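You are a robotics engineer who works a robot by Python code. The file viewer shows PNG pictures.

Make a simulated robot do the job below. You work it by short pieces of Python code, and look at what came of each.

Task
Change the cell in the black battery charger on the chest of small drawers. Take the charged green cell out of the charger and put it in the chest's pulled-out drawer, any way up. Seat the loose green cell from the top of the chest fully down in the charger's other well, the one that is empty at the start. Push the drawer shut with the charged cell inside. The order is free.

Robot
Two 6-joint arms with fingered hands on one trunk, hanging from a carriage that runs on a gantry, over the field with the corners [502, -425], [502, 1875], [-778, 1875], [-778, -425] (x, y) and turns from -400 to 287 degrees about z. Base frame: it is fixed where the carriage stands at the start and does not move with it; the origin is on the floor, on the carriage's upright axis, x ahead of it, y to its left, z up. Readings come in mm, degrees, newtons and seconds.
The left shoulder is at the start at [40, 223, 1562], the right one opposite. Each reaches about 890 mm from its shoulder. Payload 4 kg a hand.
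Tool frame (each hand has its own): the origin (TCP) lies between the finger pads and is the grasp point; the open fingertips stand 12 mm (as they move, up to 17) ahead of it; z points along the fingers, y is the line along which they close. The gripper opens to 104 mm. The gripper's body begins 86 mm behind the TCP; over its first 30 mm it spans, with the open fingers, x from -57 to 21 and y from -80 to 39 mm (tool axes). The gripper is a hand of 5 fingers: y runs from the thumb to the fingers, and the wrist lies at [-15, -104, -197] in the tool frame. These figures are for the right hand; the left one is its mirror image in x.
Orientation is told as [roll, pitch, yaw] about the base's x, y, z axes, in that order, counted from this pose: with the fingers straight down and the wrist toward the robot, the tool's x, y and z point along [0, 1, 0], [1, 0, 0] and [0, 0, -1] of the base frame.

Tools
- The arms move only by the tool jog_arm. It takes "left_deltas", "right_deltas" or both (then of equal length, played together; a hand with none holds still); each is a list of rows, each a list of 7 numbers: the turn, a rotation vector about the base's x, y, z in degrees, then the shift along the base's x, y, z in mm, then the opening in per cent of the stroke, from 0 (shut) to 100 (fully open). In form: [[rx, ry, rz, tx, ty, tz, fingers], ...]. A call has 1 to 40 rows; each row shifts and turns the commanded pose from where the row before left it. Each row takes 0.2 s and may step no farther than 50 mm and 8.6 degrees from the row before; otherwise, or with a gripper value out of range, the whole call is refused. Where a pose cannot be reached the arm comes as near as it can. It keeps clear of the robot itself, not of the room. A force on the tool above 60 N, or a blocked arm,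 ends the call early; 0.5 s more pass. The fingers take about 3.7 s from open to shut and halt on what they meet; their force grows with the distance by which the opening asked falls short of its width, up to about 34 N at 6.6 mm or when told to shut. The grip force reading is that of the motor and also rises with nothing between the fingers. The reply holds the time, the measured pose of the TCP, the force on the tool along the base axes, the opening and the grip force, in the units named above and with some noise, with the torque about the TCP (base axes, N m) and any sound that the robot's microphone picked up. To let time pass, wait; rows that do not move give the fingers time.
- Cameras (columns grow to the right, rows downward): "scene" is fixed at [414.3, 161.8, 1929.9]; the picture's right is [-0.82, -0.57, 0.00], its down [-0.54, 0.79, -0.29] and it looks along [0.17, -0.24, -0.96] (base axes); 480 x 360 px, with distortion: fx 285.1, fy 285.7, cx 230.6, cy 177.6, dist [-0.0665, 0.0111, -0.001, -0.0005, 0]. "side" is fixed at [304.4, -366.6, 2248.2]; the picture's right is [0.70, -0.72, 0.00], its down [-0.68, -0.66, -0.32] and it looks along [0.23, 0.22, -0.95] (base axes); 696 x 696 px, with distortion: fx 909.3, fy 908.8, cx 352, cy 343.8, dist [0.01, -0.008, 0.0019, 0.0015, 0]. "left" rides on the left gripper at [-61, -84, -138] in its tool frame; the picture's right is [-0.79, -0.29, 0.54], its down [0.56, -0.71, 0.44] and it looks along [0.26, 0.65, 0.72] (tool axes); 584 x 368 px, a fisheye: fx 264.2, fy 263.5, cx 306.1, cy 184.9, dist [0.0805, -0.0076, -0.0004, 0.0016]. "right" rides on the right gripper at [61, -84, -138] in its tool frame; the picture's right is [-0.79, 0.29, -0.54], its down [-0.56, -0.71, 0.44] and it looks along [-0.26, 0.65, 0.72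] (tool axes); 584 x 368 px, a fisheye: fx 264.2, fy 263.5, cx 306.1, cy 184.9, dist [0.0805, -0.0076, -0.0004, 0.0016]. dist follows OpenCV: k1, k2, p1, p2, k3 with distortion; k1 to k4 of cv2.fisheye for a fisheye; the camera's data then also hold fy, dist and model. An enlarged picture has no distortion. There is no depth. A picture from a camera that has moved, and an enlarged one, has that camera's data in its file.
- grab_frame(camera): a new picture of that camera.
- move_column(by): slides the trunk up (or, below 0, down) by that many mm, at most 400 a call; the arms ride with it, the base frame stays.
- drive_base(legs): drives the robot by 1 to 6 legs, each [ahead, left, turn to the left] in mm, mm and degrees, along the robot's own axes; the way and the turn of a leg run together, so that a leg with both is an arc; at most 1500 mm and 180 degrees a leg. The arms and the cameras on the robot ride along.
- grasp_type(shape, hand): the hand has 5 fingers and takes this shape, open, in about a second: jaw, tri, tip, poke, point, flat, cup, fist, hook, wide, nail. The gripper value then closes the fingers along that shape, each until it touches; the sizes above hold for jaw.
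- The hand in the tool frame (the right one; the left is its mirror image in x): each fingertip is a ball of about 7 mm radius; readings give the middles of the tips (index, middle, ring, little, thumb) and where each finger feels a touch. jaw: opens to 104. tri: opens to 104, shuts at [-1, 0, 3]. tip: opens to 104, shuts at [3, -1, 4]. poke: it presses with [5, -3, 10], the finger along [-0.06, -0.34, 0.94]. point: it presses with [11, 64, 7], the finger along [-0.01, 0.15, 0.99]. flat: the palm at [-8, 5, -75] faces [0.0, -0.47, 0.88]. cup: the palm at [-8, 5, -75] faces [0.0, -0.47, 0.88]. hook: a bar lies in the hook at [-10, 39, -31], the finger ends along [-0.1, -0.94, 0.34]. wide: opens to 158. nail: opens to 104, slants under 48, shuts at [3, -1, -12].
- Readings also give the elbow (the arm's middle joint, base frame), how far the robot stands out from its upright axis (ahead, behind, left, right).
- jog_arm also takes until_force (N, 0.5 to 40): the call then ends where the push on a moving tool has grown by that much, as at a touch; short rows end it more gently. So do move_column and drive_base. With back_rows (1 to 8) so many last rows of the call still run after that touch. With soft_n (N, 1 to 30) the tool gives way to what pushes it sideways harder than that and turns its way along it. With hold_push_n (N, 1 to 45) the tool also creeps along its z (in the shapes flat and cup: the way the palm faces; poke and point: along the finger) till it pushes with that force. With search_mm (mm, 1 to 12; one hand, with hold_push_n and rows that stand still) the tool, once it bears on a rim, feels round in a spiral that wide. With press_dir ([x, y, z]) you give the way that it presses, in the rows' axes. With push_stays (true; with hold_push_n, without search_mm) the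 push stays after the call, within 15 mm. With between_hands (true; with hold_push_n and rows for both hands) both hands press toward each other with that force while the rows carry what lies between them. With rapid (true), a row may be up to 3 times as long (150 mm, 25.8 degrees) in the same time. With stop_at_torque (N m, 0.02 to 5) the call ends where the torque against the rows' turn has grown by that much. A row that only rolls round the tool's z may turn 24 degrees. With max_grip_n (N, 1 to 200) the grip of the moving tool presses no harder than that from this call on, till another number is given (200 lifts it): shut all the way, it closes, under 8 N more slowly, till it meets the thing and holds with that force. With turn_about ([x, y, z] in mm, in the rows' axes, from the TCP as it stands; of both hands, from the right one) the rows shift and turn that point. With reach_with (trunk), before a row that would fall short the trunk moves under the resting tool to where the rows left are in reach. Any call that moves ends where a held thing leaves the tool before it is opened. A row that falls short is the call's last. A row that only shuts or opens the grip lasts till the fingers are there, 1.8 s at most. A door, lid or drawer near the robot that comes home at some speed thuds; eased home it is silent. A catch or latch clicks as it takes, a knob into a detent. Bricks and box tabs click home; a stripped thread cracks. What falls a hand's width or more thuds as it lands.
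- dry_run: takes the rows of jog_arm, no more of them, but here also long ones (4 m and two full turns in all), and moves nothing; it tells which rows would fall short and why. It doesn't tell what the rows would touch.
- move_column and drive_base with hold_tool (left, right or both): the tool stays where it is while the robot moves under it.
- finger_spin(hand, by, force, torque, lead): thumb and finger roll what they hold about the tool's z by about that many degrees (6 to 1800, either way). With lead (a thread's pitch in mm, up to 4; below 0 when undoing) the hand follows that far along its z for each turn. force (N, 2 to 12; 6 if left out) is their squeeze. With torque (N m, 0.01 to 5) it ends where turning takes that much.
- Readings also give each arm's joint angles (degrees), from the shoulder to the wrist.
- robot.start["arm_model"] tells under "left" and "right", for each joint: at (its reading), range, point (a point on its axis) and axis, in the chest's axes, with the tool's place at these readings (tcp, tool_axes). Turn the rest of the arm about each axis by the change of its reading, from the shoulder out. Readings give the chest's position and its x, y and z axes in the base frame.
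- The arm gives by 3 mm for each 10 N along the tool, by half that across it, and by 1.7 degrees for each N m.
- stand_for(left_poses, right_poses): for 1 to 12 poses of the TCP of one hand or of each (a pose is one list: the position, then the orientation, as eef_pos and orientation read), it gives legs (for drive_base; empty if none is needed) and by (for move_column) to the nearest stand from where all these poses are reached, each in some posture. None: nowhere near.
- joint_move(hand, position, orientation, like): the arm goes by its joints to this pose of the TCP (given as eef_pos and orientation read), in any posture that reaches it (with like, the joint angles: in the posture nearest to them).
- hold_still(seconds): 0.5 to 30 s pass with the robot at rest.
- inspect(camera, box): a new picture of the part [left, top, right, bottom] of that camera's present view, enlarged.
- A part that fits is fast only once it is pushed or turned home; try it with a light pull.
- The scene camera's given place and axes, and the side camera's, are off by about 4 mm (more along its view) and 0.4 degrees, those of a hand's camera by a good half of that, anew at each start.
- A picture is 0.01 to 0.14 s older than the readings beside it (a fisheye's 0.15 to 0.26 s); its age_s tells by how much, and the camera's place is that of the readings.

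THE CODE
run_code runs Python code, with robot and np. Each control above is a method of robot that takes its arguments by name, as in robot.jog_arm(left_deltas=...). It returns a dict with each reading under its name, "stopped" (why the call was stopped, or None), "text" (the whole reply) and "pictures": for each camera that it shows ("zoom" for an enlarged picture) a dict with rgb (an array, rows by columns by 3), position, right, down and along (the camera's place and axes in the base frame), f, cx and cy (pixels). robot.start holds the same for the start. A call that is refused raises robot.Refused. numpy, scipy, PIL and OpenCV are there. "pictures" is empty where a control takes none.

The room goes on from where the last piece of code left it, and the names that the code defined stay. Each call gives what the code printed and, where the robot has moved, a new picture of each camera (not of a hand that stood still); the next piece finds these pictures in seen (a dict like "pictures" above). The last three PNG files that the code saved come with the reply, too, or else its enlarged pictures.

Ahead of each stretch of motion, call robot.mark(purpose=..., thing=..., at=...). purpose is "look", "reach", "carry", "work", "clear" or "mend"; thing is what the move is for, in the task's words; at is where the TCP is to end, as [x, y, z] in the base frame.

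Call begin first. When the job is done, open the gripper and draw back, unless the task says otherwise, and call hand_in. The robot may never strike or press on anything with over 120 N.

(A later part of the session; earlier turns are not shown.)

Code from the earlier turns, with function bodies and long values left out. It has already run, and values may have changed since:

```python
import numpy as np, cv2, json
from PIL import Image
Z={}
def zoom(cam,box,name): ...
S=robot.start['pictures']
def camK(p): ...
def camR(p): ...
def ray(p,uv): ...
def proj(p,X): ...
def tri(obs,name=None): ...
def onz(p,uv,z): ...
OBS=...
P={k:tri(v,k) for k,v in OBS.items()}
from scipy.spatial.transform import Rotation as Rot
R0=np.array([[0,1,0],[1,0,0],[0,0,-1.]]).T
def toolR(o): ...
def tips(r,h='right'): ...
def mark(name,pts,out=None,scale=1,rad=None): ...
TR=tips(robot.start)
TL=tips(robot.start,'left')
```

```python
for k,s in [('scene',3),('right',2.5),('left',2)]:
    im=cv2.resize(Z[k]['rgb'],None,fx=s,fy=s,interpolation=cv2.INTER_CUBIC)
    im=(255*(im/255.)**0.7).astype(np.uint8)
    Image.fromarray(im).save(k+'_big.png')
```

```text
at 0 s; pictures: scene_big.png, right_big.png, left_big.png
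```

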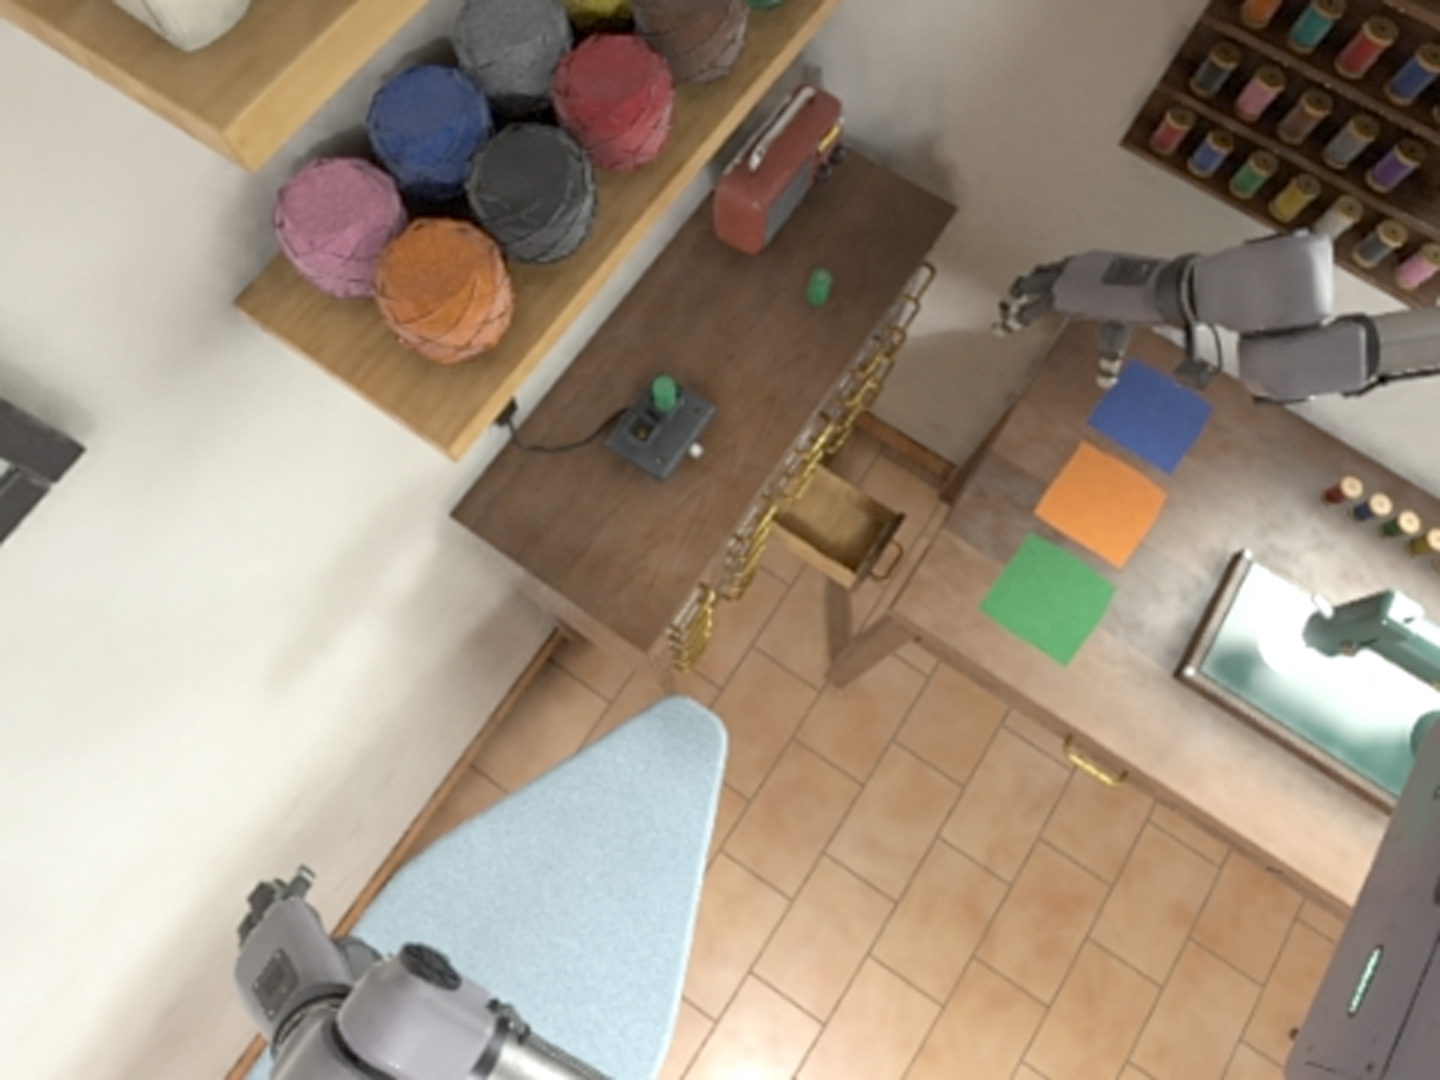

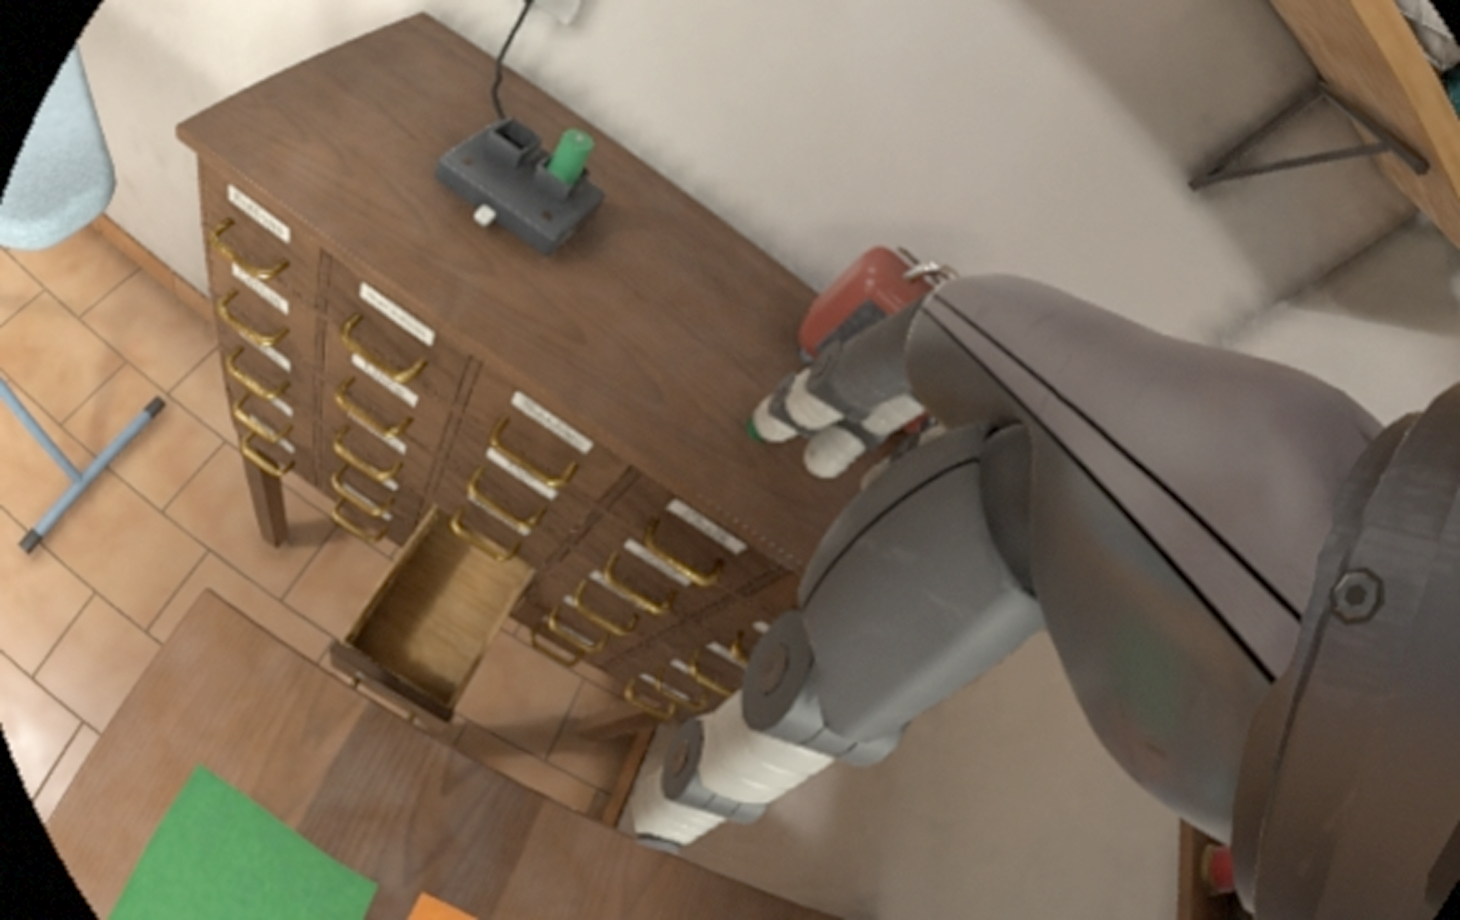

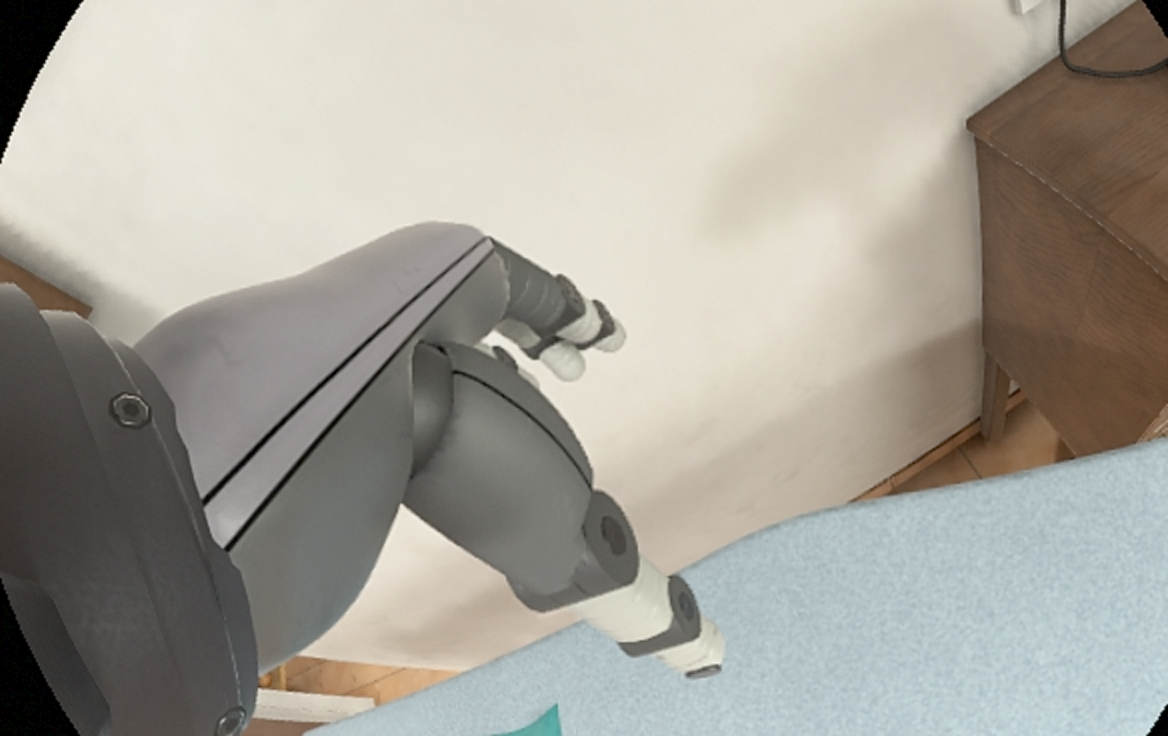

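```python
from scipy.optimize import least_squares
def b3(u,v): return ((u+.5)/3-.5,(v+.5)/3-.5)
def b25(u,v): return ((u+.5)/2.5-.5,(v+.5)/2.5-.5)
def b2(u,v): return ((u+.5)/2-.5,(v+.5)/2-.5)
for k in ['top_fl','top_bl','shelf_corner','dr_front_r','dr_front_r_in']: OBS.pop(k,None)
OBS.update({
'top_fl':{'side':(263,324),'right':b25(177,126),'scene':b3(646,651)},
'top_bl':{'side':(396,198),'right':b25(422,12),'scene':b3(450,514),'left':b2(967,121)},
'top_fr':{'side':(657,686),'scene':b3(958,207)},
'table_corner':{'side':(277,546),'right':b25(208,588),'scene':b3(891,611)},
'green':{'side':(260,623),'right':b25(200,765),'scene':b3(980,608)},
'green2':{'right':b25(378,884),'scene':b3(1033,533)},
'shelf_corner2':{'side':(283,82),'scene':b3(451,450)},
'dr_front_r':{'r_dr':(351,389),'c_dr':(327,166)},
'dr_front_r_in':{'r_dr':(361,371),'c_dr':(319,161)},
})
KN=[('s_lh',(592,349),TL[0],1.5),('s_lh',(188,617),TL[4],1.5),('c_rh',b2(152,362),TR[0],2),('c_rh',b2(572,557),TR[4],2),('c_lh',b2(381,147),TL[0],2),
    ('r_f',(176,312),TR[0],1),('r_f',(291,396),TR[1],1),('r_t',(255,335),TR[4],1),('s_rh',(587,340),TR[3],4)]
SCR={'s_rh':[(243,353),(342,454),(253,565),(151,458)],'c_rh':[b2(579,162),b2(627,90),b2(764,96),b2(716,169)],
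     's_lh':[(220,124),(149,62),(35,76),(108,137)],'c_lh':[b2(281,408),b2(213,502),b2(254,591),b2(323,492)]}
SCRP={k:(robot.start,'left' if 'lh' in k else 'right') for k in SCR}
CAMS=['side','scene','right','left']
def camof(n): return n if n in CAMS else {'s':'side','c':'scene','r':'right','l':'left'}[n[0]]
COR={c:np.zeros(6) for c in CAMS}
def fix(n,cor=None):
    p=dict(Z[n]); c=(cor or COR)[camof(n)]; R=camR(p)
    p['position']=np.array(p['position'])+R.T@c[:3]
    R2=Rot.from_rotvec(np.radians(c[3:])).as_matrix()@R
    p['right'],p['down'],p['along']=R2
    return p
def camdir(n,uv): return camR(Z[n])@ray(n,uv)[1]
LEVEL=[['top_fl','top_bl','top_fr'],['e_bl','e_fl','e_fr','e_br','f_fl','f_fr','f_br'],['led1','led2'],['green','green2']]
EXTRA=None
def BA(skip=()):
    keys=[k for k in OBS if k not in skip]
    X0=np.array([tri(OBS[k]) for k in keys])
    D={(k,n):camdir(n,uv) for k in keys for n,uv in OBS[k].items()}
    DK=[camdir(n,uv) for n,uv,_,_ in KN]
    DS={n:[None if uv is None else camdir(n,uv) for uv in SCR[n]] for n in SCR}
    s0=np.array([toolR(robot.start['right_orientation']).T@(tri({n:SCR[n][i] for n in ['s_rh','c_rh']})-robot.start['right_eef_pos']) for i in range(4)])
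    names=set(n for _,n in D)|set(k[0] for k in KN)|set(SCR)
    def f(x,show=False):
        cor={c:x[6*i:6*i+6] for i,c in enumerate(CAMS)}; sc=x[24:36].reshape(4,3); X=dict(zip(keys,x[36:].reshape(-1,3)))
        C={n:fix(n,cor) for n in names}; C={n:(p['position'],camR(p)) for n,p in C.items()}
        r=[]
        for c in CAMS:
            k=1 if c in('side','scene') else .6
            r+=list(cor[c]/np.array([3,3,5,.3,.3,.3])/k)
        def e(n,d,Xp):
            o,R=C[n]; v=R@(Xp-o); return np.cross(v,d),np.linalg.norm(v)
        for (k,n),d in D.items():
            v,L=e(n,d,X[k]); sg=np.hypot(L/Z[n]['f']*(.7 if n in CAMS else 1.5),.3); r+=list(v/sg)
            if show and np.linalg.norm(v)/sg>2: print(k,n,np.linalg.norm(v).round(1))
        for (n,uv,Xp,sg),d in zip(KN,DK):
            v,L=e(n,d,Xp); r+=list(v/sg)
            if show: print('KN',n,np.linalg.norm(v).round(1),end='; ')
        for n in SCR:
            rd,h=SCRP[n]
            for i in range(4):
                if DS[n][i] is None: continue
                Xp=np.array(rd[h+'_eef_pos'])+toolR(rd[h+'_orientation'])@(sc[i]*([-1,1,1] if h=='left' else 1))
                v,L=e(n,DS[n][i],Xp); r+=list(v/1.2)
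                if show: print('SC',n,np.linalg.norm(v).round(1),end='; ')
        for g in LEVEL:
            z=np.array([X[k][2] for k in g]); r+=list((z-z.mean())/.3)
        if EXTRA: r+=list(EXTRA(X))
        return np.array(r)
    x0=np.r_[np.concatenate([COR[c] for c in CAMS]),s0.ravel(),X0.ravel()]
    s=least_squares(f,x0,loss='soft_l1',f_scale=2,max_nfev=25)
    f(s.x,True);print()
    for i,c in enumerate(CAMS): COR[c]=s.x[6*i:6*i+6]; print(c,COR[c].round(2))
    cov=np.linalg.inv(s.jac.T@s.jac); sd=np.sqrt(np.diag(cov))[36:].reshape(-1,3)
    for k,Xp,q in zip(keys,s.x[36:].reshape(-1,3),sd): P[k]=Xp; print(k,Xp.round(1),q.round(1))
BA()
```

```text
dr_front_l r_dr 3.0
dr_front_l c_dr 4.2
dr_front_l_in r_dr 3.0
dr_front_l_in c_dr 4.2
KN s_lh 1.7; KN s_lh 0.9; KN c_rh 1.7; KN c_rh 0.9; KN c_lh 0.7; KN r_f 0.5; KN r_f 1.1; KN r_t 1.5; KN s_rh 2.2; SC s_rh 0.2; SC s_rh 0.2; SC s_rh 0.2; SC s_rh 0.3; SC c_rh 0.2; SC c_rh 0.1; SC c_rh 0.3; SC c_rh 0.3; SC s_lh 0.2; SC s_lh 0.4; SC s_lh 0.4; SC s_lh 0.3; SC c_lh 0.3; SC c_lh 0.4; SC c_lh 0.4; SC c_lh 0.5; 
side [ 0.62  4.72 -1.67 -0.11 -0.01 -0.18]
scene [-2.36  3.39  4.07  0.23  0.22 -0.07]
right [ 1.04  0.87 -0.16  0.13  0.06 -0.01]
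left [-0.23  0.5   1.33  0.06  0.05 -0.02]
nub [ 711.6 -199.4  987.2] [1.4 0.7 2.1]
led1 [ 671.8 -134.2  936.3] [1.3 0.7 2.1]
led2 [ 671.9 -214.3  936.2] [1.4 0.7 2.1]
white [ 647.9 -174.3  921.1] [1.4 0.7 2.3]
e_bl [ 727.8 -133.6  954.7] [1.4 0.6 2. ]
e_fl [ 695.1 -132.9  954.7] [1.3 0.6 2. ]
e_fr [ 695.4 -165.5  954.7] [1.4 0.7 2. ]
e_br [ 727.8 -165.5  954.6] [1.4 0.7 2. ]
f_fl [ 695.1 -183.   954.7] [1.4 0.7 2. ]
f_fr [ 695.7 -215.3  954.8] [1.4 0.7 2. ]
f_br [ 728.1 -215.1  954.6] [1.5 0.7 2. ]
contact [ 711.7 -149.3  937.3] [1.6 0.7 3.1]
nub2 [ 640.8 -454.8  958.4] [1.6 1.3 3.3]
top_fr [ 558.8 -701.7  908.5] [1.8 2.3 2.7]
dr_front_l [ 376.2 -242.2  556.9] [1.6 1.4 8. ]
dr_front_l_in [ 388.4 -242.2  560.5] [1.6 1.4 7.9]
dr_back_l [ 562.9 -249.4  596.3] [2.4 1.5 8.6]
dr_back_r [ 563.5 -377.8  598.9] [2.4 1.5 7.9]
table_corner [ 330.5 -176.3  796.3] [1.4 1.5 5.9]
shelf_corner2 [ 663.3   82.3 1418.1] [1.8 1.5 3.3]
top_fl [552.3  67.2 908.6] [1.4 1.3 2.7]
top_bl [857.3  67.6 908.6] [2.  1.2 2.7]
green [ 232.5 -241.6  808.7] [1.4 1.3 5.9]
green2 [ 224.7 -374.9  808.7] [1.8 1.9 5.9]
dr_front_r [ 372.4 -383.2  599.4] [1.9 2.3 8.5]
dr_front_r_in [ 384.6 -381.9  603.7] [1.9 2.3 8.2]
at 0 s; pictures: none, as the robot has not moved
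```

```python
zoom('scene',[250,145,310,205],'c_dr2')
def big(name,s=2,g=1,crop=None,out=None):
    im=Z[name]['rgb']
    if crop: im=im[crop[1]:crop[3],crop[0]:crop[2]]
    im=cv2.resize(im,None,fx=s,fy=s,interpolation=cv2.INTER_CUBIC)
    Image.fromarray((255*(im/255.)**g).astype(np.uint8)).save(out or name+'_big.png')
big('c_dr2',3,.7)
zoom('right',[120,130,260,270],'r_front'); big('r_front',2,.8)
```

```text
c_dr2 (358, 480, 3) {'position': array([ 414.3,  161.8, 1929.9]), 'right': array([-0.8233, -0.5675,  0.    ]), 'down': array([-0.5428,  0.7875, -0.2919]), 'along': array([ 0.1656, -0.2403, -0.9565]), 'f': 1696.9, 'cx': -55.6, 'cy': 194.4, 'age_s': 0.041}
r_front (584, 584, 3) {'position': array([ 269.1, -332.5, 1296. ]), 'right': array([ 0.2889, -0.7888,  0.5425]), 'down': array([-0.7059, -0.5582, -0.4359]), 'along': array([ 0.6467, -0.257 , -0.7181]), 'f': 885.0, 'cx': 739.5, 'cy': 229.5, 'age_s': 0.241}
at 0 s; pictures: c_dr2_big.png, r_front.png, r_front_big.png
```

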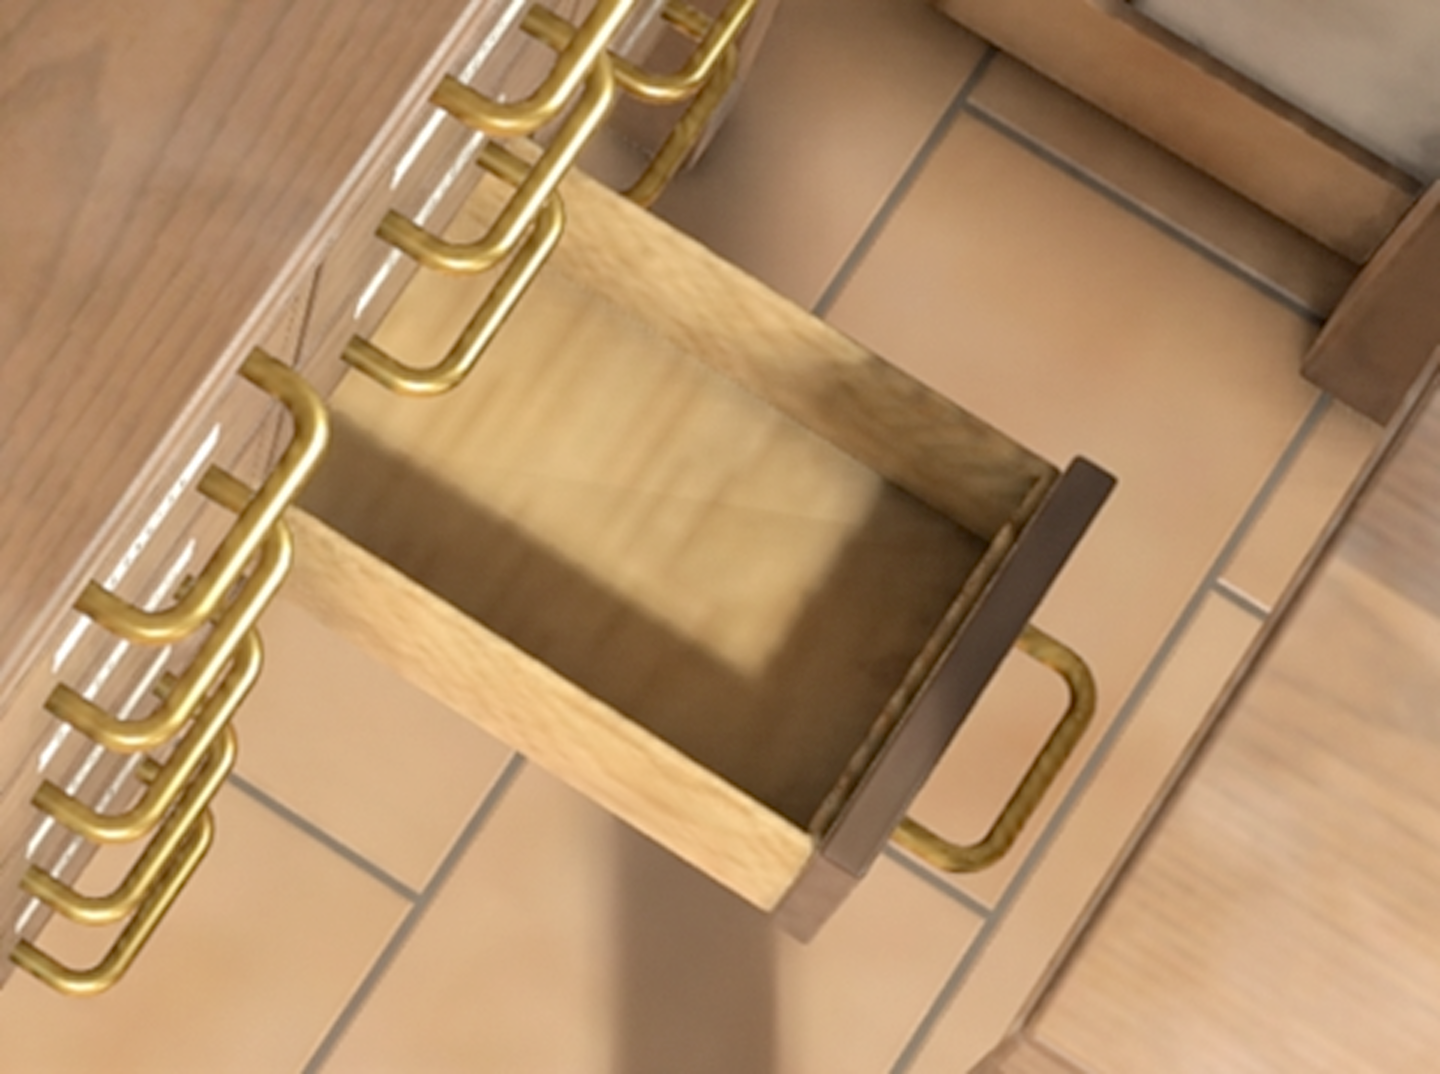

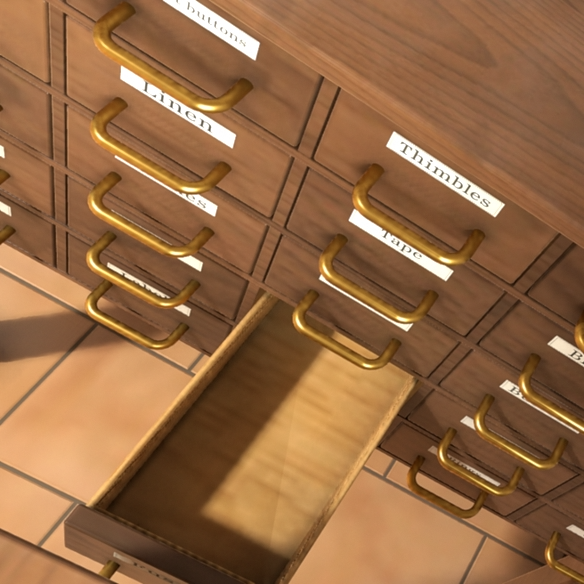

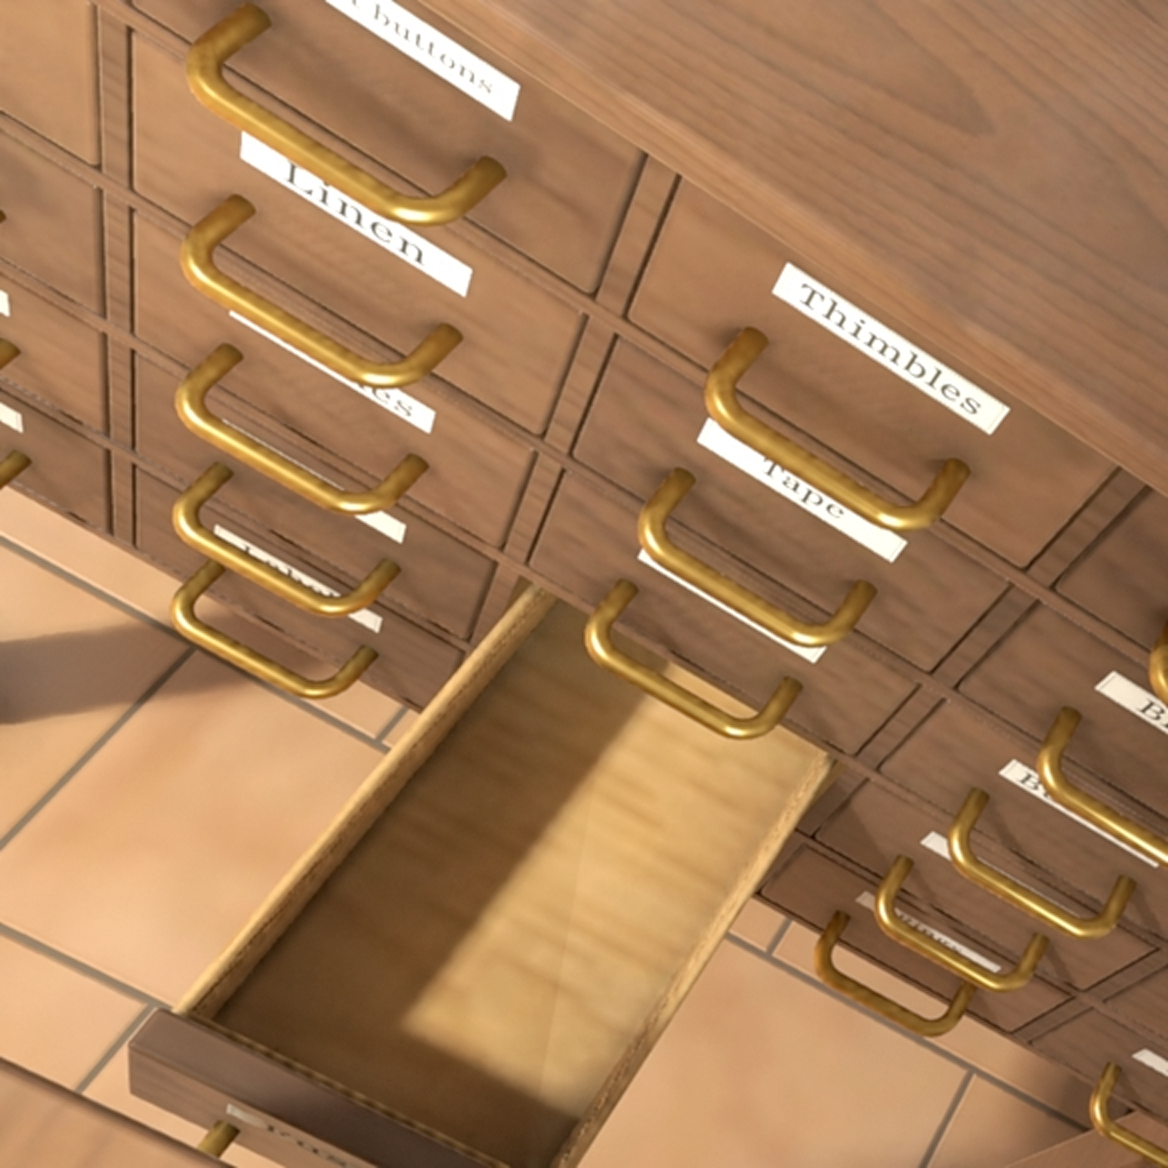

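```python
OBS.update({
'dr_front_l':{'s_dr':(80,378),'r_dr':(170,301),'c_dr2':b3(862,876)},
'dr_front_l_in':{'s_dr':(98,358),'r_dr':(183,285),'c_dr2':b3(821,852)},
'dr_front_r':{'r_dr':(351,389),'c_dr2':b3(1117,481)},
'dr_front_r_in':{'r_dr':(361,371),'c_dr2':b3(1079,455)},
'h1l':{'s_dr':(449,47),'r_front':b2(752,337),'c_dr2':b3(440,87)},
'h3l':{'r_front':b2(625,587),'c_dr2':b3(349,347)},
'h2l':{'r_front':b2(681,477),'c_dr2':b3(384,222)},
})
LEVEL+= [['dr_front_l','dr_front_l_in','dr_front_r','dr_front_r_in']]
BA()
def F(n): return fix(n)
def onp(n,uv,ax,val):
    o,d=ray(fix(n),uv); return (o+d*(val-o[ax])/d[ax]).round(1)
def tric(obs,name=None):
    A=np.zeros((3,3));b=np.zeros(3);rs=[ray(fix(k),v) for k,v in obs.items()]
    for o,d in rs:
        M=np.eye(3)-np.outer(d,d);A+=M;b+=M@o
    X=np.linalg.solve(A,b)
    if name: print(name,X.round(1),[round(float(np.linalg.norm(np.cross(X-o,d))),1) for o,d in rs])
    return X
yl=P['dr_front_l'][1]
print('front bottom',onp('c_dr2',b3(808,943),1,yl))
print('side top/bottom',onp('c_dr2',b3(812,842),1,yl-2),onp('c_dr2',b3(771,910),1,yl-2))
print('far wall floor',onp('c_dr2',b3(985,541),1,-374),onp('c_dr2',b3(886,481),1,-374),'top',onp('c_dr2',b3(1055,470),1,-380))
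print('handle root',onp('c_dr2',b3(900,832),1,-278),onp('c_dr2',b3(1030,640),1,-347))
print('handle bar', onp('s_dr',(140,535),2,565), onp('c_dr2',b3(1045,775),2,565))
for uv in [(628,316),(619,335),(571,455),(566,470),(528,563),(493,562),(467,640),(462,655)]: print('grid',onp('r_front',b2(*uv),0,563))
zt=P['top_fl'][2]
print('cell base',onp('s_cell',(327,356),2,zt),'top ctr',onp('s_cell',(368.5,330),2,zt+50), 'dia',np.linalg.norm(onp('s_cell',(317,330),2,zt+50)-onp('s_cell',(420,330),2,zt+50)))
print('dia1',np.linalg.norm(onp('s_ch',(405,297),2,986)-onp('s_ch',(505,297),2,986)))
print('radio',tric({'side':(606,470),'scene':b3(765,215)},'radio'),onp('scene',b3(760,252),2,zt+10))
tric({'side':(222,368),'scene':b3(706,707)},'iron tip')
for uv in [(706,707),(727,745),(660,1075),(400,855)]: print('iron',onp('scene',b3(*uv),2,880))
for uv in [(1180,675),(1243,550),(1390,810),(1065,322),(1340,900)]: print('table',onp('scene',b3(*uv),2,800))
for z in (950,1050,1100): print('machine',onp('scene',b3(1390,595),2,z),onp('scene',b3(1370,635),2,z))
print('wall',onp('c_dr2',b3(1000,50),2,0))
for y in (-650,-700): print('rack',onp('scene',b3(1122,145),1,y))
```

```text
dr_back_l r_dr 3.8
dr_back_r r_dr 3.8
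green scene 6.4
KN s_lh 1.7; KN s_lh 2.5; KN c_rh 3.1; KN c_rh 4.1; KN c_lh 1.5; KN r_f 2.7; KN r_f 3.0; KN r_t 2.3; KN s_rh 1.9; SC s_rh 0.5; SC s_rh 0.6; SC s_rh 0.5; SC s_rh 0.4; SC c_rh 0.8; SC c_rh 0.6; SC c_rh 0.7; SC c_rh 0.8; SC s_lh 0.9; SC s_lh 0.8; SC s_lh 0.7; SC s_lh 0.8; SC c_lh 0.4; SC c_lh 0.5; SC c_lh 0.5; SC c_lh 0.6; 
side [-2.94  2.16 -2.36 -0.07 -0.07 -0.31]
scene [-5.89  4.32  0.69  0.08 -0.12 -0.12]
right [ 0.97  0.14 -4.64 -0.19 -0.03 -0.44]
left [ 0.05 -1.65 -1.84 -0.15 -0.05  0.09]
nub [ 707.7 -198.7  997.6] [1.6 0.7 2.5]
led1 [ 668.2 -134.   947.5] [1.5 0.7 2.5]
led2 [ 668.1 -213.4  947.5] [1.5 0.8 2.5]
white [ 644.3 -173.7  932.6] [1.5 0.7 2.7]
e_bl [ 723.9 -133.5  965.6] [1.5 0.7 2.4]
e_fl [ 691.4 -132.7  965.6] [1.5 0.7 2.4]
e_fr [ 691.6 -165.1  965.6] [1.5 0.7 2.4]
e_br [ 723.7 -165.1  965.6] [1.6 0.7 2.4]
f_fl [ 691.3 -182.4  965.7] [1.5 0.7 2.4]
f_fr [ 691.7 -214.4  965.7] [1.5 0.8 2.4]
f_br [ 723.9 -214.2  965.6] [1.6 0.8 2.4]
contact [ 706.3 -149.3  953.2] [1.7 0.8 3.7]
nub2 [ 635.1 -451.2  975.7] [1.7 1.4 3.8]
top_fr [ 554.7 -697.2  920. ] [1.9 2.5 3. ]
dr_front_l [ 371.3 -245.1  632.8] [1.5 1.3 5.3]
dr_front_l_in [ 383.2 -244.8  632.8] [1.5 1.3 5.3]
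dr_back_l [ 561.6 -247.3  603.7] [ 2.6  1.6 10.4]
dr_back_r [ 562.3 -375.3  603.4] [2.6 1.7 9.6]
table_corner [ 329.7 -176.   815. ] [1.4 1.6 6.1]
shelf_corner2 [ 660.7   81.9 1425.5] [2.  1.6 3.5]
top_fl [550.3  66.  920. ] [1.5 1.3 3. ]
top_bl [852.9  66.3 920. ] [2.1 1.2 3. ]
green [ 233.9 -241.   838.4] [1.5 1.5 6.8]
green2 [ 227.5 -368.3  836.5] [1.8 2.  6.8]
dr_front_r [ 370.3 -375.6  632.8] [1.7 2.  5.3]
dr_front_r_in [ 382.7 -375.4  632.9] [1.7 2.  5.3]
h1l [ 555.4 -278.3  849.7] [1.6 1.1 3.4]
h3l [ 556.3 -277.8  668. ] [2.1 1.6 5.2]
h2l [ 556.8 -278.2  757.2] [1.9 1.4 4.3]
front bottom [ 370.5 -245.1  548.4]
side top/bottom [ 386.3 -247.1  621.7] [ 383.9 -247.1  549.1]
far wall floor [ 389.7 -374.   547.4] [ 422.2 -374.   546.1] top [ 385.5 -380.   604.4]
handle root [ 366.8 -278.   575.1] [ 365.2 -347.   571. ]
handle bar [ 343.2 -309.7  565. ] [ 341.7 -318.   565. ]
grid [ 563.  -243.3  810.7]
grid [ 563.  -242.9  798.9]
grid [ 563.  -242.5  717.7]
grid [ 563.  -242.7  706.6]
grid [ 563.  -242.1  627.7]
grid [ 563.  -230.5  613.1]
grid [ 563.  -231.   535.2]
grid [ 563.  -231.1  518.7]
cell base [ 637. -452.  920.] top ctr [ 636. -452.  970.] dia 24.824383174612834
dia1 25.24856431562002
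radio [ 719.5 -454.  1021.8] [12.8, 12.8]
radio [ 719.54453658 -453.97931396 1021.84844635] [ 738. -465.  930.]
iron tip [460.5  75.5 872.6] [1.6, 1.6]
iron [458.7  76.4 880. ]
iron [412.7  99.4 880. ]
iron [273.9 437.7 880. ]
iron [656.  421.2 880. ]
table [ -43.2 -321.9  800. ]
table [ -44.7 -534.   800. ]
table [-363.2 -320.9  800. ]
table [ 332.5 -710.9  800. ]
table [-349.  -179.7  800. ]
machine [-164.5 -494.9  950. ] [-161.1 -433.2  950. ]
machine [-105.  -427.1 1050. ] [-102.  -371.7 1050. ]
machine [ -75.3 -393.2 1100. ] [ -72.4 -340.9 1100. ]
wall [ 481.4 -773.9    0. ]
rack [ 407.1 -650.  1182.7]
rack [ 406.5 -700.  1137.2]
at 0 s; pictures: none, as the robot has not moved
```

```python
import scipy.optimize as so, time
def least_squares(f,x0,**k):
    s=so.least_squares(f,x0,method='lm'); print('cost',s.cost,s.nfev); return s
OBS.update({'floor1':{'s_dr':(133,233),'r_front':b2(153,1005)},'floor2':{'s_dr':(2,98),'r_front':b2(198,645)}})
OBS['floor1']['c_dr2']=b3(992,915);OBS['floor2']['c_dr2']=b3(420,900)
for k in ['floor1','floor2']:
    for n,uv in OBS[k].items(): print(k,n,onz(n,uv,0).round(0))
del OBS['floor1'],OBS['floor2']
t=time.time();BA();print(time.time()-t)
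```

```text
floor1 s_dr [ 488. -162.    0.]
floor1 r_front [ 488. -166.    0.]
floor1 c_dr2 [ 302. -468.    0.]
floor2 s_dr [491. -43.   0.]
floor2 r_front [676. -46.  -0.]
floor2 c_dr2 [ 488. -347.    0.]
cost 18.868558855833278 5
KN s_lh 1.5; KN s_lh 0.9; KN c_rh 1.4; KN c_rh 0.5; KN c_lh 0.6; KN r_f 0.4; KN r_f 1.0; KN r_t 1.2; KN s_rh 2.2; SC s_rh 0.2; SC s_rh 0.1; SC s_rh 0.2; SC s_rh 0.3; SC c_rh 0.3; SC c_rh 0.1; SC c_rh 0.3; SC c_rh 0.4; SC s_lh 0.2; SC s_lh 0.3; SC s_lh 0.2; SC s_lh 0.2; SC c_lh 0.2; SC c_lh 0.3; SC c_lh 0.4; SC c_lh 0.4; 
side [ 0.22  2.05 -2.71 -0.   -0.02 -0.18]
scene [-2.32  2.11  3.31  0.3   0.21 -0.08]
right [ 0.73  1.3   0.46  0.01  0.03 -0.06]
left [-0.19  0.39  1.06  0.05  0.04 -0.02]
nub [ 711.4 -199.5  988. ] [1.4 0.7 2. ]
led1 [ 671.5 -134.4  937.2] [1.3 0.6 2. ]
led2 [ 671.6 -214.5  937.2] [1.3 0.7 2. ]
white [ 647.5 -174.5  922.1] [1.3 0.7 2.2]
e_bl [ 727.5 -133.8  955.6] [1.3 0.6 1.9]
e_fl [ 694.8 -133.1  955.6] [1.3 0.6 1.9]
e_fr [ 695.1 -165.7  955.6] [1.3 0.6 1.9]
e_br [ 727.5 -165.7  955.6] [1.4 0.6 1.9]
f_fl [ 694.9 -183.1  955.6] [1.3 0.7 1.9]
f_fr [ 695.4 -215.4  955.7] [1.3 0.7 1.9]
f_br [ 727.8 -215.2  955.5] [1.4 0.7 1.9]
contact [ 711.5 -149.4  937.8] [1.5 0.7 3.1]
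nub2 [ 640.7 -455.   958.7] [1.5 1.2 3.2]
top_fr [ 558.6 -702.2  909.2] [1.8 2.2 2.6]
dr_front_l [ 373.1 -246.9  604.6] [1.4 1.2 4.5]
dr_front_l_in [ 385.2 -246.6  604.6] [1.4 1.2 4.5]
dr_back_l [ 561.  -250.6  604.8] [2.2 1.4 7.7]
dr_back_r [ 562.  -378.1  604.9] [2.2 1.5 7.6]
table_corner [ 330.4 -176.7  797.9] [1.3 1.4 5.5]
shelf_corner2 [ 662.9   82.  1420.2] [1.7 1.4 3.1]
top_fl [552.2  67.  909.2] [1.4 1.3 2.6]
top_bl [857.   67.4 909.2] [2.  1.2 2.6]
green [ 232.6 -241.8  809.5] [1.3 1.3 5.7]
green2 [ 225.6 -374.6  809.5] [1.7 1.8 5.7]
dr_front_r [ 372.8 -381.6  604.6] [1.6 1.8 4.5]
dr_front_r_in [ 385.5 -381.4  604.6] [1.6 1.8 4.5]
h1l [ 558.7 -280.1  836.8] [1.4 0.9 2.8]
h3l [ 561.3 -280.1  647.4] [1.9 1.4 4.7]
h2l [ 561.3 -280.2  740.3] [1.8 1.3 3.8]
3.6417784690856934
at 0 s; pictures: none, as the robot has not moved
```

```python
yl=P['dr_front_l'][1]
print('front bottom',onp('c_dr2',b3(808,943),1,yl))
print('side top/bottom',onp('c_dr2',b3(812,842),1,yl-1),onp('c_dr2',b3(771,910),1,yl-1))
print('far wall floor',onp('c_dr2',b3(985,541),1,-374),onp('c_dr2',b3(886,481),1,-374),'top',onp('c_dr2',b3(1055,470),1,-380))
print('handle root',onp('c_dr2',b3(900,832),1,-280),onp('c_dr2',b3(1030,640),1,-349))
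print('handle bar', onp('s_dr',(140,535),2,553), onp('c_dr2',b3(1045,775),2,553))
for uv in [(628,316),(619,335),(571,455),(566,470),(528,563),(493,562),(467,640),(462,655)]: print('grid',onp('r_front',b2(*uv),0,563))
zt=P['top_fl'][2]
print('cell base',onp('s_cell',(327,356),2,zt),'top ctr',onp('s_cell',(368.5,330),2,zt+50), 'dia',np.linalg.norm(onp('s_cell',(317,330),2,zt+50)-onp('s_cell',(420,330),2,zt+50)))
print('cell base scene',onp('c_cell',(234,198),2,zt), onp('c_cell',(243.5,158.5),2,zt+51))
print('dia1',np.linalg.norm(onp('s_ch',(405,297),2,986)-onp('s_ch',(505,297),2,986)))
print('well inner',[onp('s_ch',uv,2,955.6) for uv in [(294,134),(216,208),(302,284),(376,206)]])
print('well outer',[onp('s_ch',uv,2,955.6) for uv in [(295,122),(204,208),(302,296),(389,205)]])
AM=robot.start['arm_model']
def FK(q,h='right'):
    m=AM[h]; R=np.eye(3); t=np.zeros(3); pts=[]
    for i in range(7):
        p=np.array(m['point'][i]); pts.append(R@p+t)
        a=np.array(m['axis'][i])
        if not a.any(): continue
        Ri=cv2.Rodrigues(a/np.linalg.norm(a)*np.radians(q[i]-m['at'][i]))[0]
        t=t+R@(p-Ri@p); R=R@Ri
    return R@np.array(m['tcp'])+t, R@np.array(m['tool_axes']).T, np.array(pts)
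IDX=[0,1,3,4,5,6]
def Rz(a): return Rot.from_euler('z',a,degrees=True).as_matrix()
def IK(pos,Rt,stand,q0,h='right'):
    C=np.array([stand[0],stand[1],stand[3]]);Rc=Rz(stand[2])
    pl=Rc.T@(np.array(pos)-C);Rl=Rc.T@Rt
    rg=np.array(AM[h]['range'])[IDX]
    def full(x): q=np.zeros(7);q[IDX]=x;return q
    def f(x):
        p,R,_=FK(full(x),h); return np.r_[p-pl,200*cv2.Rodrigues(R@Rl.T)[0].ravel()]
    s=so.least_squares(f,np.clip(np.array(q0)[IDX],rg[:,0]+.1,rg[:,1]-.1),bounds=(rg[:,0],rg[:,1]),max_nfev=40)
    q=full(s.x);_,_,pts=FK(q,h)
    return q,np.linalg.norm(s.fun),pts@Rc.T+C
q0=robot.start['right_joint angles']
np.set_printoptions(suppress=True,precision=1,linewidth=160)
for st in [(0,0,0,1400),(150,50,0,1400),(200,100,-20,1400),(200,100,-20,1300),(250,150,-30,1300),(150,50,0,1300),(200,50,0,1300),(250,50,0,1300),(250,100,0,1300)]:
    print(st)
    for nm,p,o in [('chg',(711,-199,975),(0,0,0)),('chg-20',(711,-199,975),(0,0,-20)),('loose',(641,-455,947),(0,0,-20)),('drw',(460,-314,570),(0,0,-60)),('drw',(460,-314,570),(0,20,-45))]:
        q,e,pts=IK(p,toolR(o),st,q0); print('  ',nm,o,q,round(e,1),'elbow',pts[3].round(),'wrist',pts[5].round())
```

```text
front bottom [ 372.8 -246.9  524.6]
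side top/bottom [ 388.7 -247.9  603.6] [ 386.4 -247.9  528.7]
far wall floor [ 392.7 -374.   532. ] [ 425.4 -374.   530.5] top [ 388.3 -380.   590.3]
handle root [ 369.  -280.   552.8] [ 367.6 -349.   550.4]
handle bar [ 343.9 -312.7  553. ] [ 344.3 -316.7  553. ]
grid [ 563.  -246.3  803.9]
grid [ 563.  -245.9  791.9]
grid [ 563.  -245.7  709.8]
grid [ 563.  -246.   698.6]
grid [ 563.  -245.6  618.6]
grid [ 563.  -234.   603.6]
grid [ 563.  -234.7  524.3]
grid [ 563.  -234.8  507.4]
cell base [ 640.9 -455.2  909.2] top ctr [ 640.1 -455.2  959.2] dia 24.96577657514387
cell base scene [ 641.2 -456.3  909.2] [ 640.6 -454.1  960.2]
dia1 25.176576415390553
well inner [array([ 725.5, -135.4,  955.6]), array([ 696.4, -134.5,  955.6]), array([ 696.5, -164.6,  955.6]), array([ 725.6, -164.1,  955.6])]
well outer [array([ 728.2, -133.3,  955.6]), array([ 694.2, -132.3,  955.6]), array([ 694.1, -166.8,  955.6]), array([ 728.2, -166.3,  955.6])]
(0, 0, 0, 1400)
   chg (0, 0, 0) [ 42.5  -7.4   0.   52.9  -8.6 -58.7   5.2] 0.0 elbow [ 293. -179. 1169.] wrist [ 607. -214. 1172.]
   chg-20 (0, 0, -20) [ 43.3 -10.5   0.   47.6 -26.2 -58.9  32. ] 0.0 elbow [ 294. -160. 1175.] wrist [ 608. -177. 1172.]
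   loose (0, 0, -20) [ 32.1  16.8   0.   62.    5.7 -59.   14.2] 0.0 elbow [ 241. -323. 1137.] wrist [ 538. -433. 1144.]
   drw (0, 0, -60) [ 22.1   2.    0.    2.  -88.5 -24.4 141.8] 65.2 elbow [ 198. -235. 1093.] wrist [ 353. -247.  824.]
   drw (0, 20, -45) [ 25.6   2.2   0.    3.4 -42.9 -15.2  85. ] 65.4 elbow [ 216. -236. 1103.] wrist [ 375. -294.  840.]
(150, 50, 0, 1400)
   chg (0, 0, 0) [ 15.6  -3.7   0.   97.8  -3.6 -76.4  -0.5] 0.0 elbow [ 312. -151. 1077.] wrist [ 607. -214. 1172.]
   chg-20 (0, 0, -20) [ 16.   -9.3   0.   94.2 -21.4 -75.   18.7] 0.0 elbow [ 313. -117. 1082.] wrist [ 608. -177. 1172.]
   loose (0, 0, -20) [  1.1  35.6   0.   95.7  20.2 -62.   26.5] 0.0 elbow [ 226. -374. 1121.] wrist [ 538. -433. 1144.]
   drw (0, 0, -60) [  11.7    6.7    0.     2.  -104.2  -24.7  160.9] 11.2 elbow [ 289. -213. 1071.] wrist [ 391. -233.  779.]
   drw (0, 20, -45) [ 15.3   6.6   0.    6.  -32.8 -10.1  75.8] 9.7 elbow [ 309. -213. 1078.] wrist [ 422. -301.  800.]
(200, 100, -20, 1400)
   chg (0, 0, 0) [ 20.9 -19.6   0.   88.6  -7.4 -74.5 -19. ] 0.0 elbow [ 336.  -64. 1108.] wrist [ 607. -214. 1172.]
   chg-20 (0, 0, -20) [ 20.  -23.    0.   85.9 -22.2 -69.7   1.4] 7.2 elbow [ 336.  -44. 1113.] wrist [ 609. -188. 1171.]
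   loose (0, 0, -20) [ 22.3  13.7   0.   80.9  14.5 -66.5  -2.3] 0.0 elbow [ 279. -253. 1102.] wrist [ 538. -433. 1144.]
   drw (0, 0, -60) [  16.6    5.3    0.     2.  -122.9  -19.2  159.7] 26.3 elbow [ 270. -196. 1080.] wrist [ 384. -232.  793.]
   drw (0, 20, -45) [ 20.7   1.8   0.    6.2 -30.9 -10.9  54.4] 30.4 elbow [ 299. -185. 1089.] wrist [ 409. -292.  816.]
(200, 100, -20, 1300)
   chg (0, 0, 0) [ 27.6 -22.6   0.   97.5 -10.5 -89.8 -19.2] 0.0 elbow [ 370.  -59. 1032.] wrist [ 607. -214. 1172.]
   chg-20 (0, 0, -20) [ 28.  -23.    0.   94.8 -19.  -87.3  -1.5] 21.1 elbow [ 372.  -57. 1035.] wrist [ 611. -208. 1172.]
   loose (0, 0, -20) [ 26.6  16.2   0.   92.7  16.1 -82.2   0.8] 0.0 elbow [ 293. -273. 1018.] wrist [ 538. -433. 1144.]
   drw (0, 0, -60) [ -3.5  -1.7   0.   52.6 -54.4 -30.2  83.2] 0.0 elbow [ 173. -117.  955.] wrist [ 395. -231.  767.]
   drw (0, 20, -45) [  3.8   1.7   0.   57.1  -7.6 -45.7  29.7] 0.0 elbow [ 207. -151.  959.] wrist [ 428. -303.  791.]
(250, 150, -30, 1300)
   chg (0, 0, 0) [ 28.6 -23.    0.   96.6  -3.6 -93.  -26.3] 9.7 elbow [ 395.  -36. 1036.] wrist [ 606. -228. 1170.]
   chg-20 (0, 0, -20) [ 28.4 -23.    0.   95.2 -10.5 -89.8  -9.6] 33.4 elbow [ 394.  -35. 1036.] wrist [ 606. -227. 1169.]
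   loose (0, 0, -20) [ 33.4  10.8   0.   84.1  17.  -81.1 -10.1] 0.0 elbow [ 324. -225. 1034.] wrist [ 538. -433. 1144.]
   drw (0, 0, -60) [  0.   -0.6   0.   49.3 -49.6 -24.   71.5] 0.0 elbow [201. -75. 956.] wrist [ 395. -231.  767.]
   drw (0, 20, -45) [  9.4   1.8   0.   50.8  -3.6 -43.8  17.2] 0.0 elbow [ 242. -116.  966.] wrist [ 428. -303.  791.]
(150, 50, 0, 1300)
   chg (0, 0, 0) [ 23.1  -4.4   0.  107.2  -4.3 -93.3  -1.3] 0.0 elbow [ 353. -147.  996.] wrist [ 607. -214. 1172.]
   chg-20 (0, 0, -20) [ 23.5 -10.9   0.  103.6 -22.5 -91.   13.4] 0.0 elbow [ 353. -108. 1002.] wrist [ 608. -177. 1172.]
   loose (0, 0, -20) [  1.9  47.1   0.  108.3  28.6 -73.1  34.2] 0.0 elbow [ 228. -425. 1067.] wrist [ 538. -433. 1144.]
   drw (0, 0, -60) [-11.5   2.1   0.   60.  -49.9 -40.2  97.7] 0.0 elbow [ 151. -186.  957.] wrist [ 395. -231.  767.]
   drw (0, 20, -45) [ -8.1   8.1   0.   67.5  -5.8 -47.8  50.4] 0.0 elbow [ 172. -222.  958.] wrist [ 428. -303.  791.]
(200, 50, 0, 1300)
   chg (0, 0, 0) [ 16.5  -5.4   0.  117.8  -5.1 -97.2  -2.5] 0.0 elbow [ 366. -140.  980.] wrist [ 607. -214. 1172.]
   chg-20 (0, 0, -20) [ 17.  -13.3   0.  114.  -24.5 -93.9   9.9] 0.0 elbow [367. -94. 989.] wrist [ 608. -177. 1172.]
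   loose (0, 0, -20) [-20.7  69.5   0.  117.4  31.7 -57.   57.6] 0.0 elbow [ 226. -495. 1177.] wrist [ 538. -433. 1144.]
   drw (0, 0, -60) [-18.9   2.4   0.   65.3 -51.6 -39.  100.3] 0.0 elbow [ 157. -187.  965.] wrist [ 395. -231.  767.]
   drw (0, 20, -45) [-16.    8.7   0.   74.   -5.8 -46.6  51.9] 0.0 elbow [ 175. -225.  965.] wrist [ 428. -303.  791.]
(250, 50, 0, 1300)
   chg (0, 0, 0) [  10.    -6.8    0.   127.5   -6.2 -100.3   -4.2] 0.0 elbow [ 379. -132.  969.] wrist [ 607. -214. 1172.]
   chg-20 (0, 0, -20) [ 10.6 -16.3   0.  123.6 -26.7 -95.6   5.8] 0.0 elbow [380. -76. 981.] wrist [ 608. -177. 1172.]
   loose (0, 0, -20) [-30.8  76.4   0.  122.   25.2 -58.1  70.2] 29.3 elbow [ 275. -508. 1215.] wrist [ 568. -408. 1136.]
   drw (0, 0, -60) [-25.7   2.9   0.   68.7 -54.7 -37.  104.9] 0.0 elbow [ 168. -190.  977.] wrist [ 395. -231.  767.]
   drw (0, 20, -45) [-23.4   9.2   0.   78.6  -6.3 -44.   53.7] 0.0 elbow [ 183. -228.  976.] wrist [ 428. -303.  791.]
(250, 100, 0, 1300)
   chg (0, 0, 0) [  7.8   9.5   0.  128.6   8.4 -99.    6. ] 0.0 elbow [ 366. -180.  968.] wrist [ 607. -214. 1172.]
   chg-20 (0, 0, -20) [  9.8  -2.    0.  125.3 -13.9 -99.4  13. ] 0.0 elbow [ 379. -111.  966.] wrist [ 608. -177. 1172.]
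   loose (0, 0, -20) [-29.3  79.7   0.  113.3  33.6 -52.4  63.9] 41.7 elbow [ 286. -462. 1232.] wrist [ 587. -409. 1135.]
   drw (0, 0, -60) [-25.2   8.6   0.   67.1 -48.6 -34.6 104. ] 0.0 elbow [ 173. -174.  979.] wrist [ 395. -231.  767.]
   drw (0, 20, -45) [-22.5  15.4   0.   75.9   1.2 -42.   51.5] 0.0 elbow [ 191. -214.  982.] wrist [ 428. -303.  791.]
at 0 s; pictures: none, as the robot has not moved
```

```python
zoom('scene',[360,50,480,170],'c_arm'); zoom('scene',[70,290,220,360],'c_larm'); zoom('side',[260,570,460,696],'s_arm')
def overlay(name,pts,rads,scale=2,out=None,g=1):
    p=fix(name); im=cv2.resize(p['rgb'],None,fx=scale,fy=scale,interpolation=cv2.INTER_CUBIC)
    im=(255*(im/255.)**g).astype(np.uint8)
    pts=np.atleast_2d(pts); rads=np.broadcast_to(rads,len(pts))
    for X,uv,rad in zip(pts,proj(p,pts),rads):
        c=tuple(int(round((v+.5)*scale-.5)) for v in uv)
        cv2.drawMarker(im,c,(255,0,0),cv2.MARKER_CROSS,8,1)
        if rad: cv2.circle(im,c,int(rad*scale*p['f']/((X-p['position'])@p['along'])),(255,0,0),1)
    Image.fromarray(im).save(out or name+'_m.png')
C0=np.array(robot.start['chest position'])
pr=np.array(AM['right']['point'])+C0; pl=np.array(AM['left']['point'])+C0
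overlay('c_arm',[pr[3],pr[4],(pr[4]+pr[5])/2,pr[5],pr[6],Z['right']['position']],[50,50,50,50,40,25])
overlay('c_larm',[pl[3],pl[4],(pl[4]+pl[5])/2,pl[5],pl[6],Z['left']['position']],[50,50,50,50,40,25])
overlay('s_arm',[pr[3],pr[4],(pr[4]+pr[5])/2,pr[5],pr[6],Z['right']['position']],[50,50,50,50,40,25],1)
print(robot.stand_for(right_poses=[[711,-199,975,0,0,0],[641,-455,947,0,0,0],[470,-305,571,0,0,-60]]))
```

```text
c_arm (358, 480, 3) {'position': array([ 414.3,  161.8, 1929.9]), 'right': array([-0.8, -0.6,  0. ]), 'down': array([-0.5,  0.8, -0.3]), 'along': array([ 0.2, -0.2, -1. ]), 'f': 802.2, 'cx': -282.1, 'cy': 379.9, 'age_s': 0.041}
c_larm (358, 480, 3) {'position': array([ 414.3,  161.8, 1929.9]), 'right': array([-0.8, -0.6,  0. ]), 'down': array([-0.5,  0.8, -0.3]), 'along': array([ 0.2, -0.2, -1. ]), 'f': 867.7, 'cx': 512.3, 'cy': -257.1, 'age_s': 0.041}
s_arm (696, 696, 3) {'position': array([ 304.4, -366.6, 2248.2]), 'right': array([ 0.7, -0.7,  0. ]), 'down': array([-0.7, -0.7, -0.3]), 'along': array([ 0.2,  0.2, -0.9]), 'f': 3169.2, 'cx': 320.4, 'cy': -543.2, 'age_s': 0.044}
{'stopped': None, 'text': 'legs: [[75.0, 0.0, 0.0]]\nby: -400.0', 'legs': [[75.0, 0.0, 0.0]], 'by': -400.0, 'pictures': {}}
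at 0 s; pictures: scene, side, c_arm_m.png, c_larm_m.png, s_arm_m.png
```

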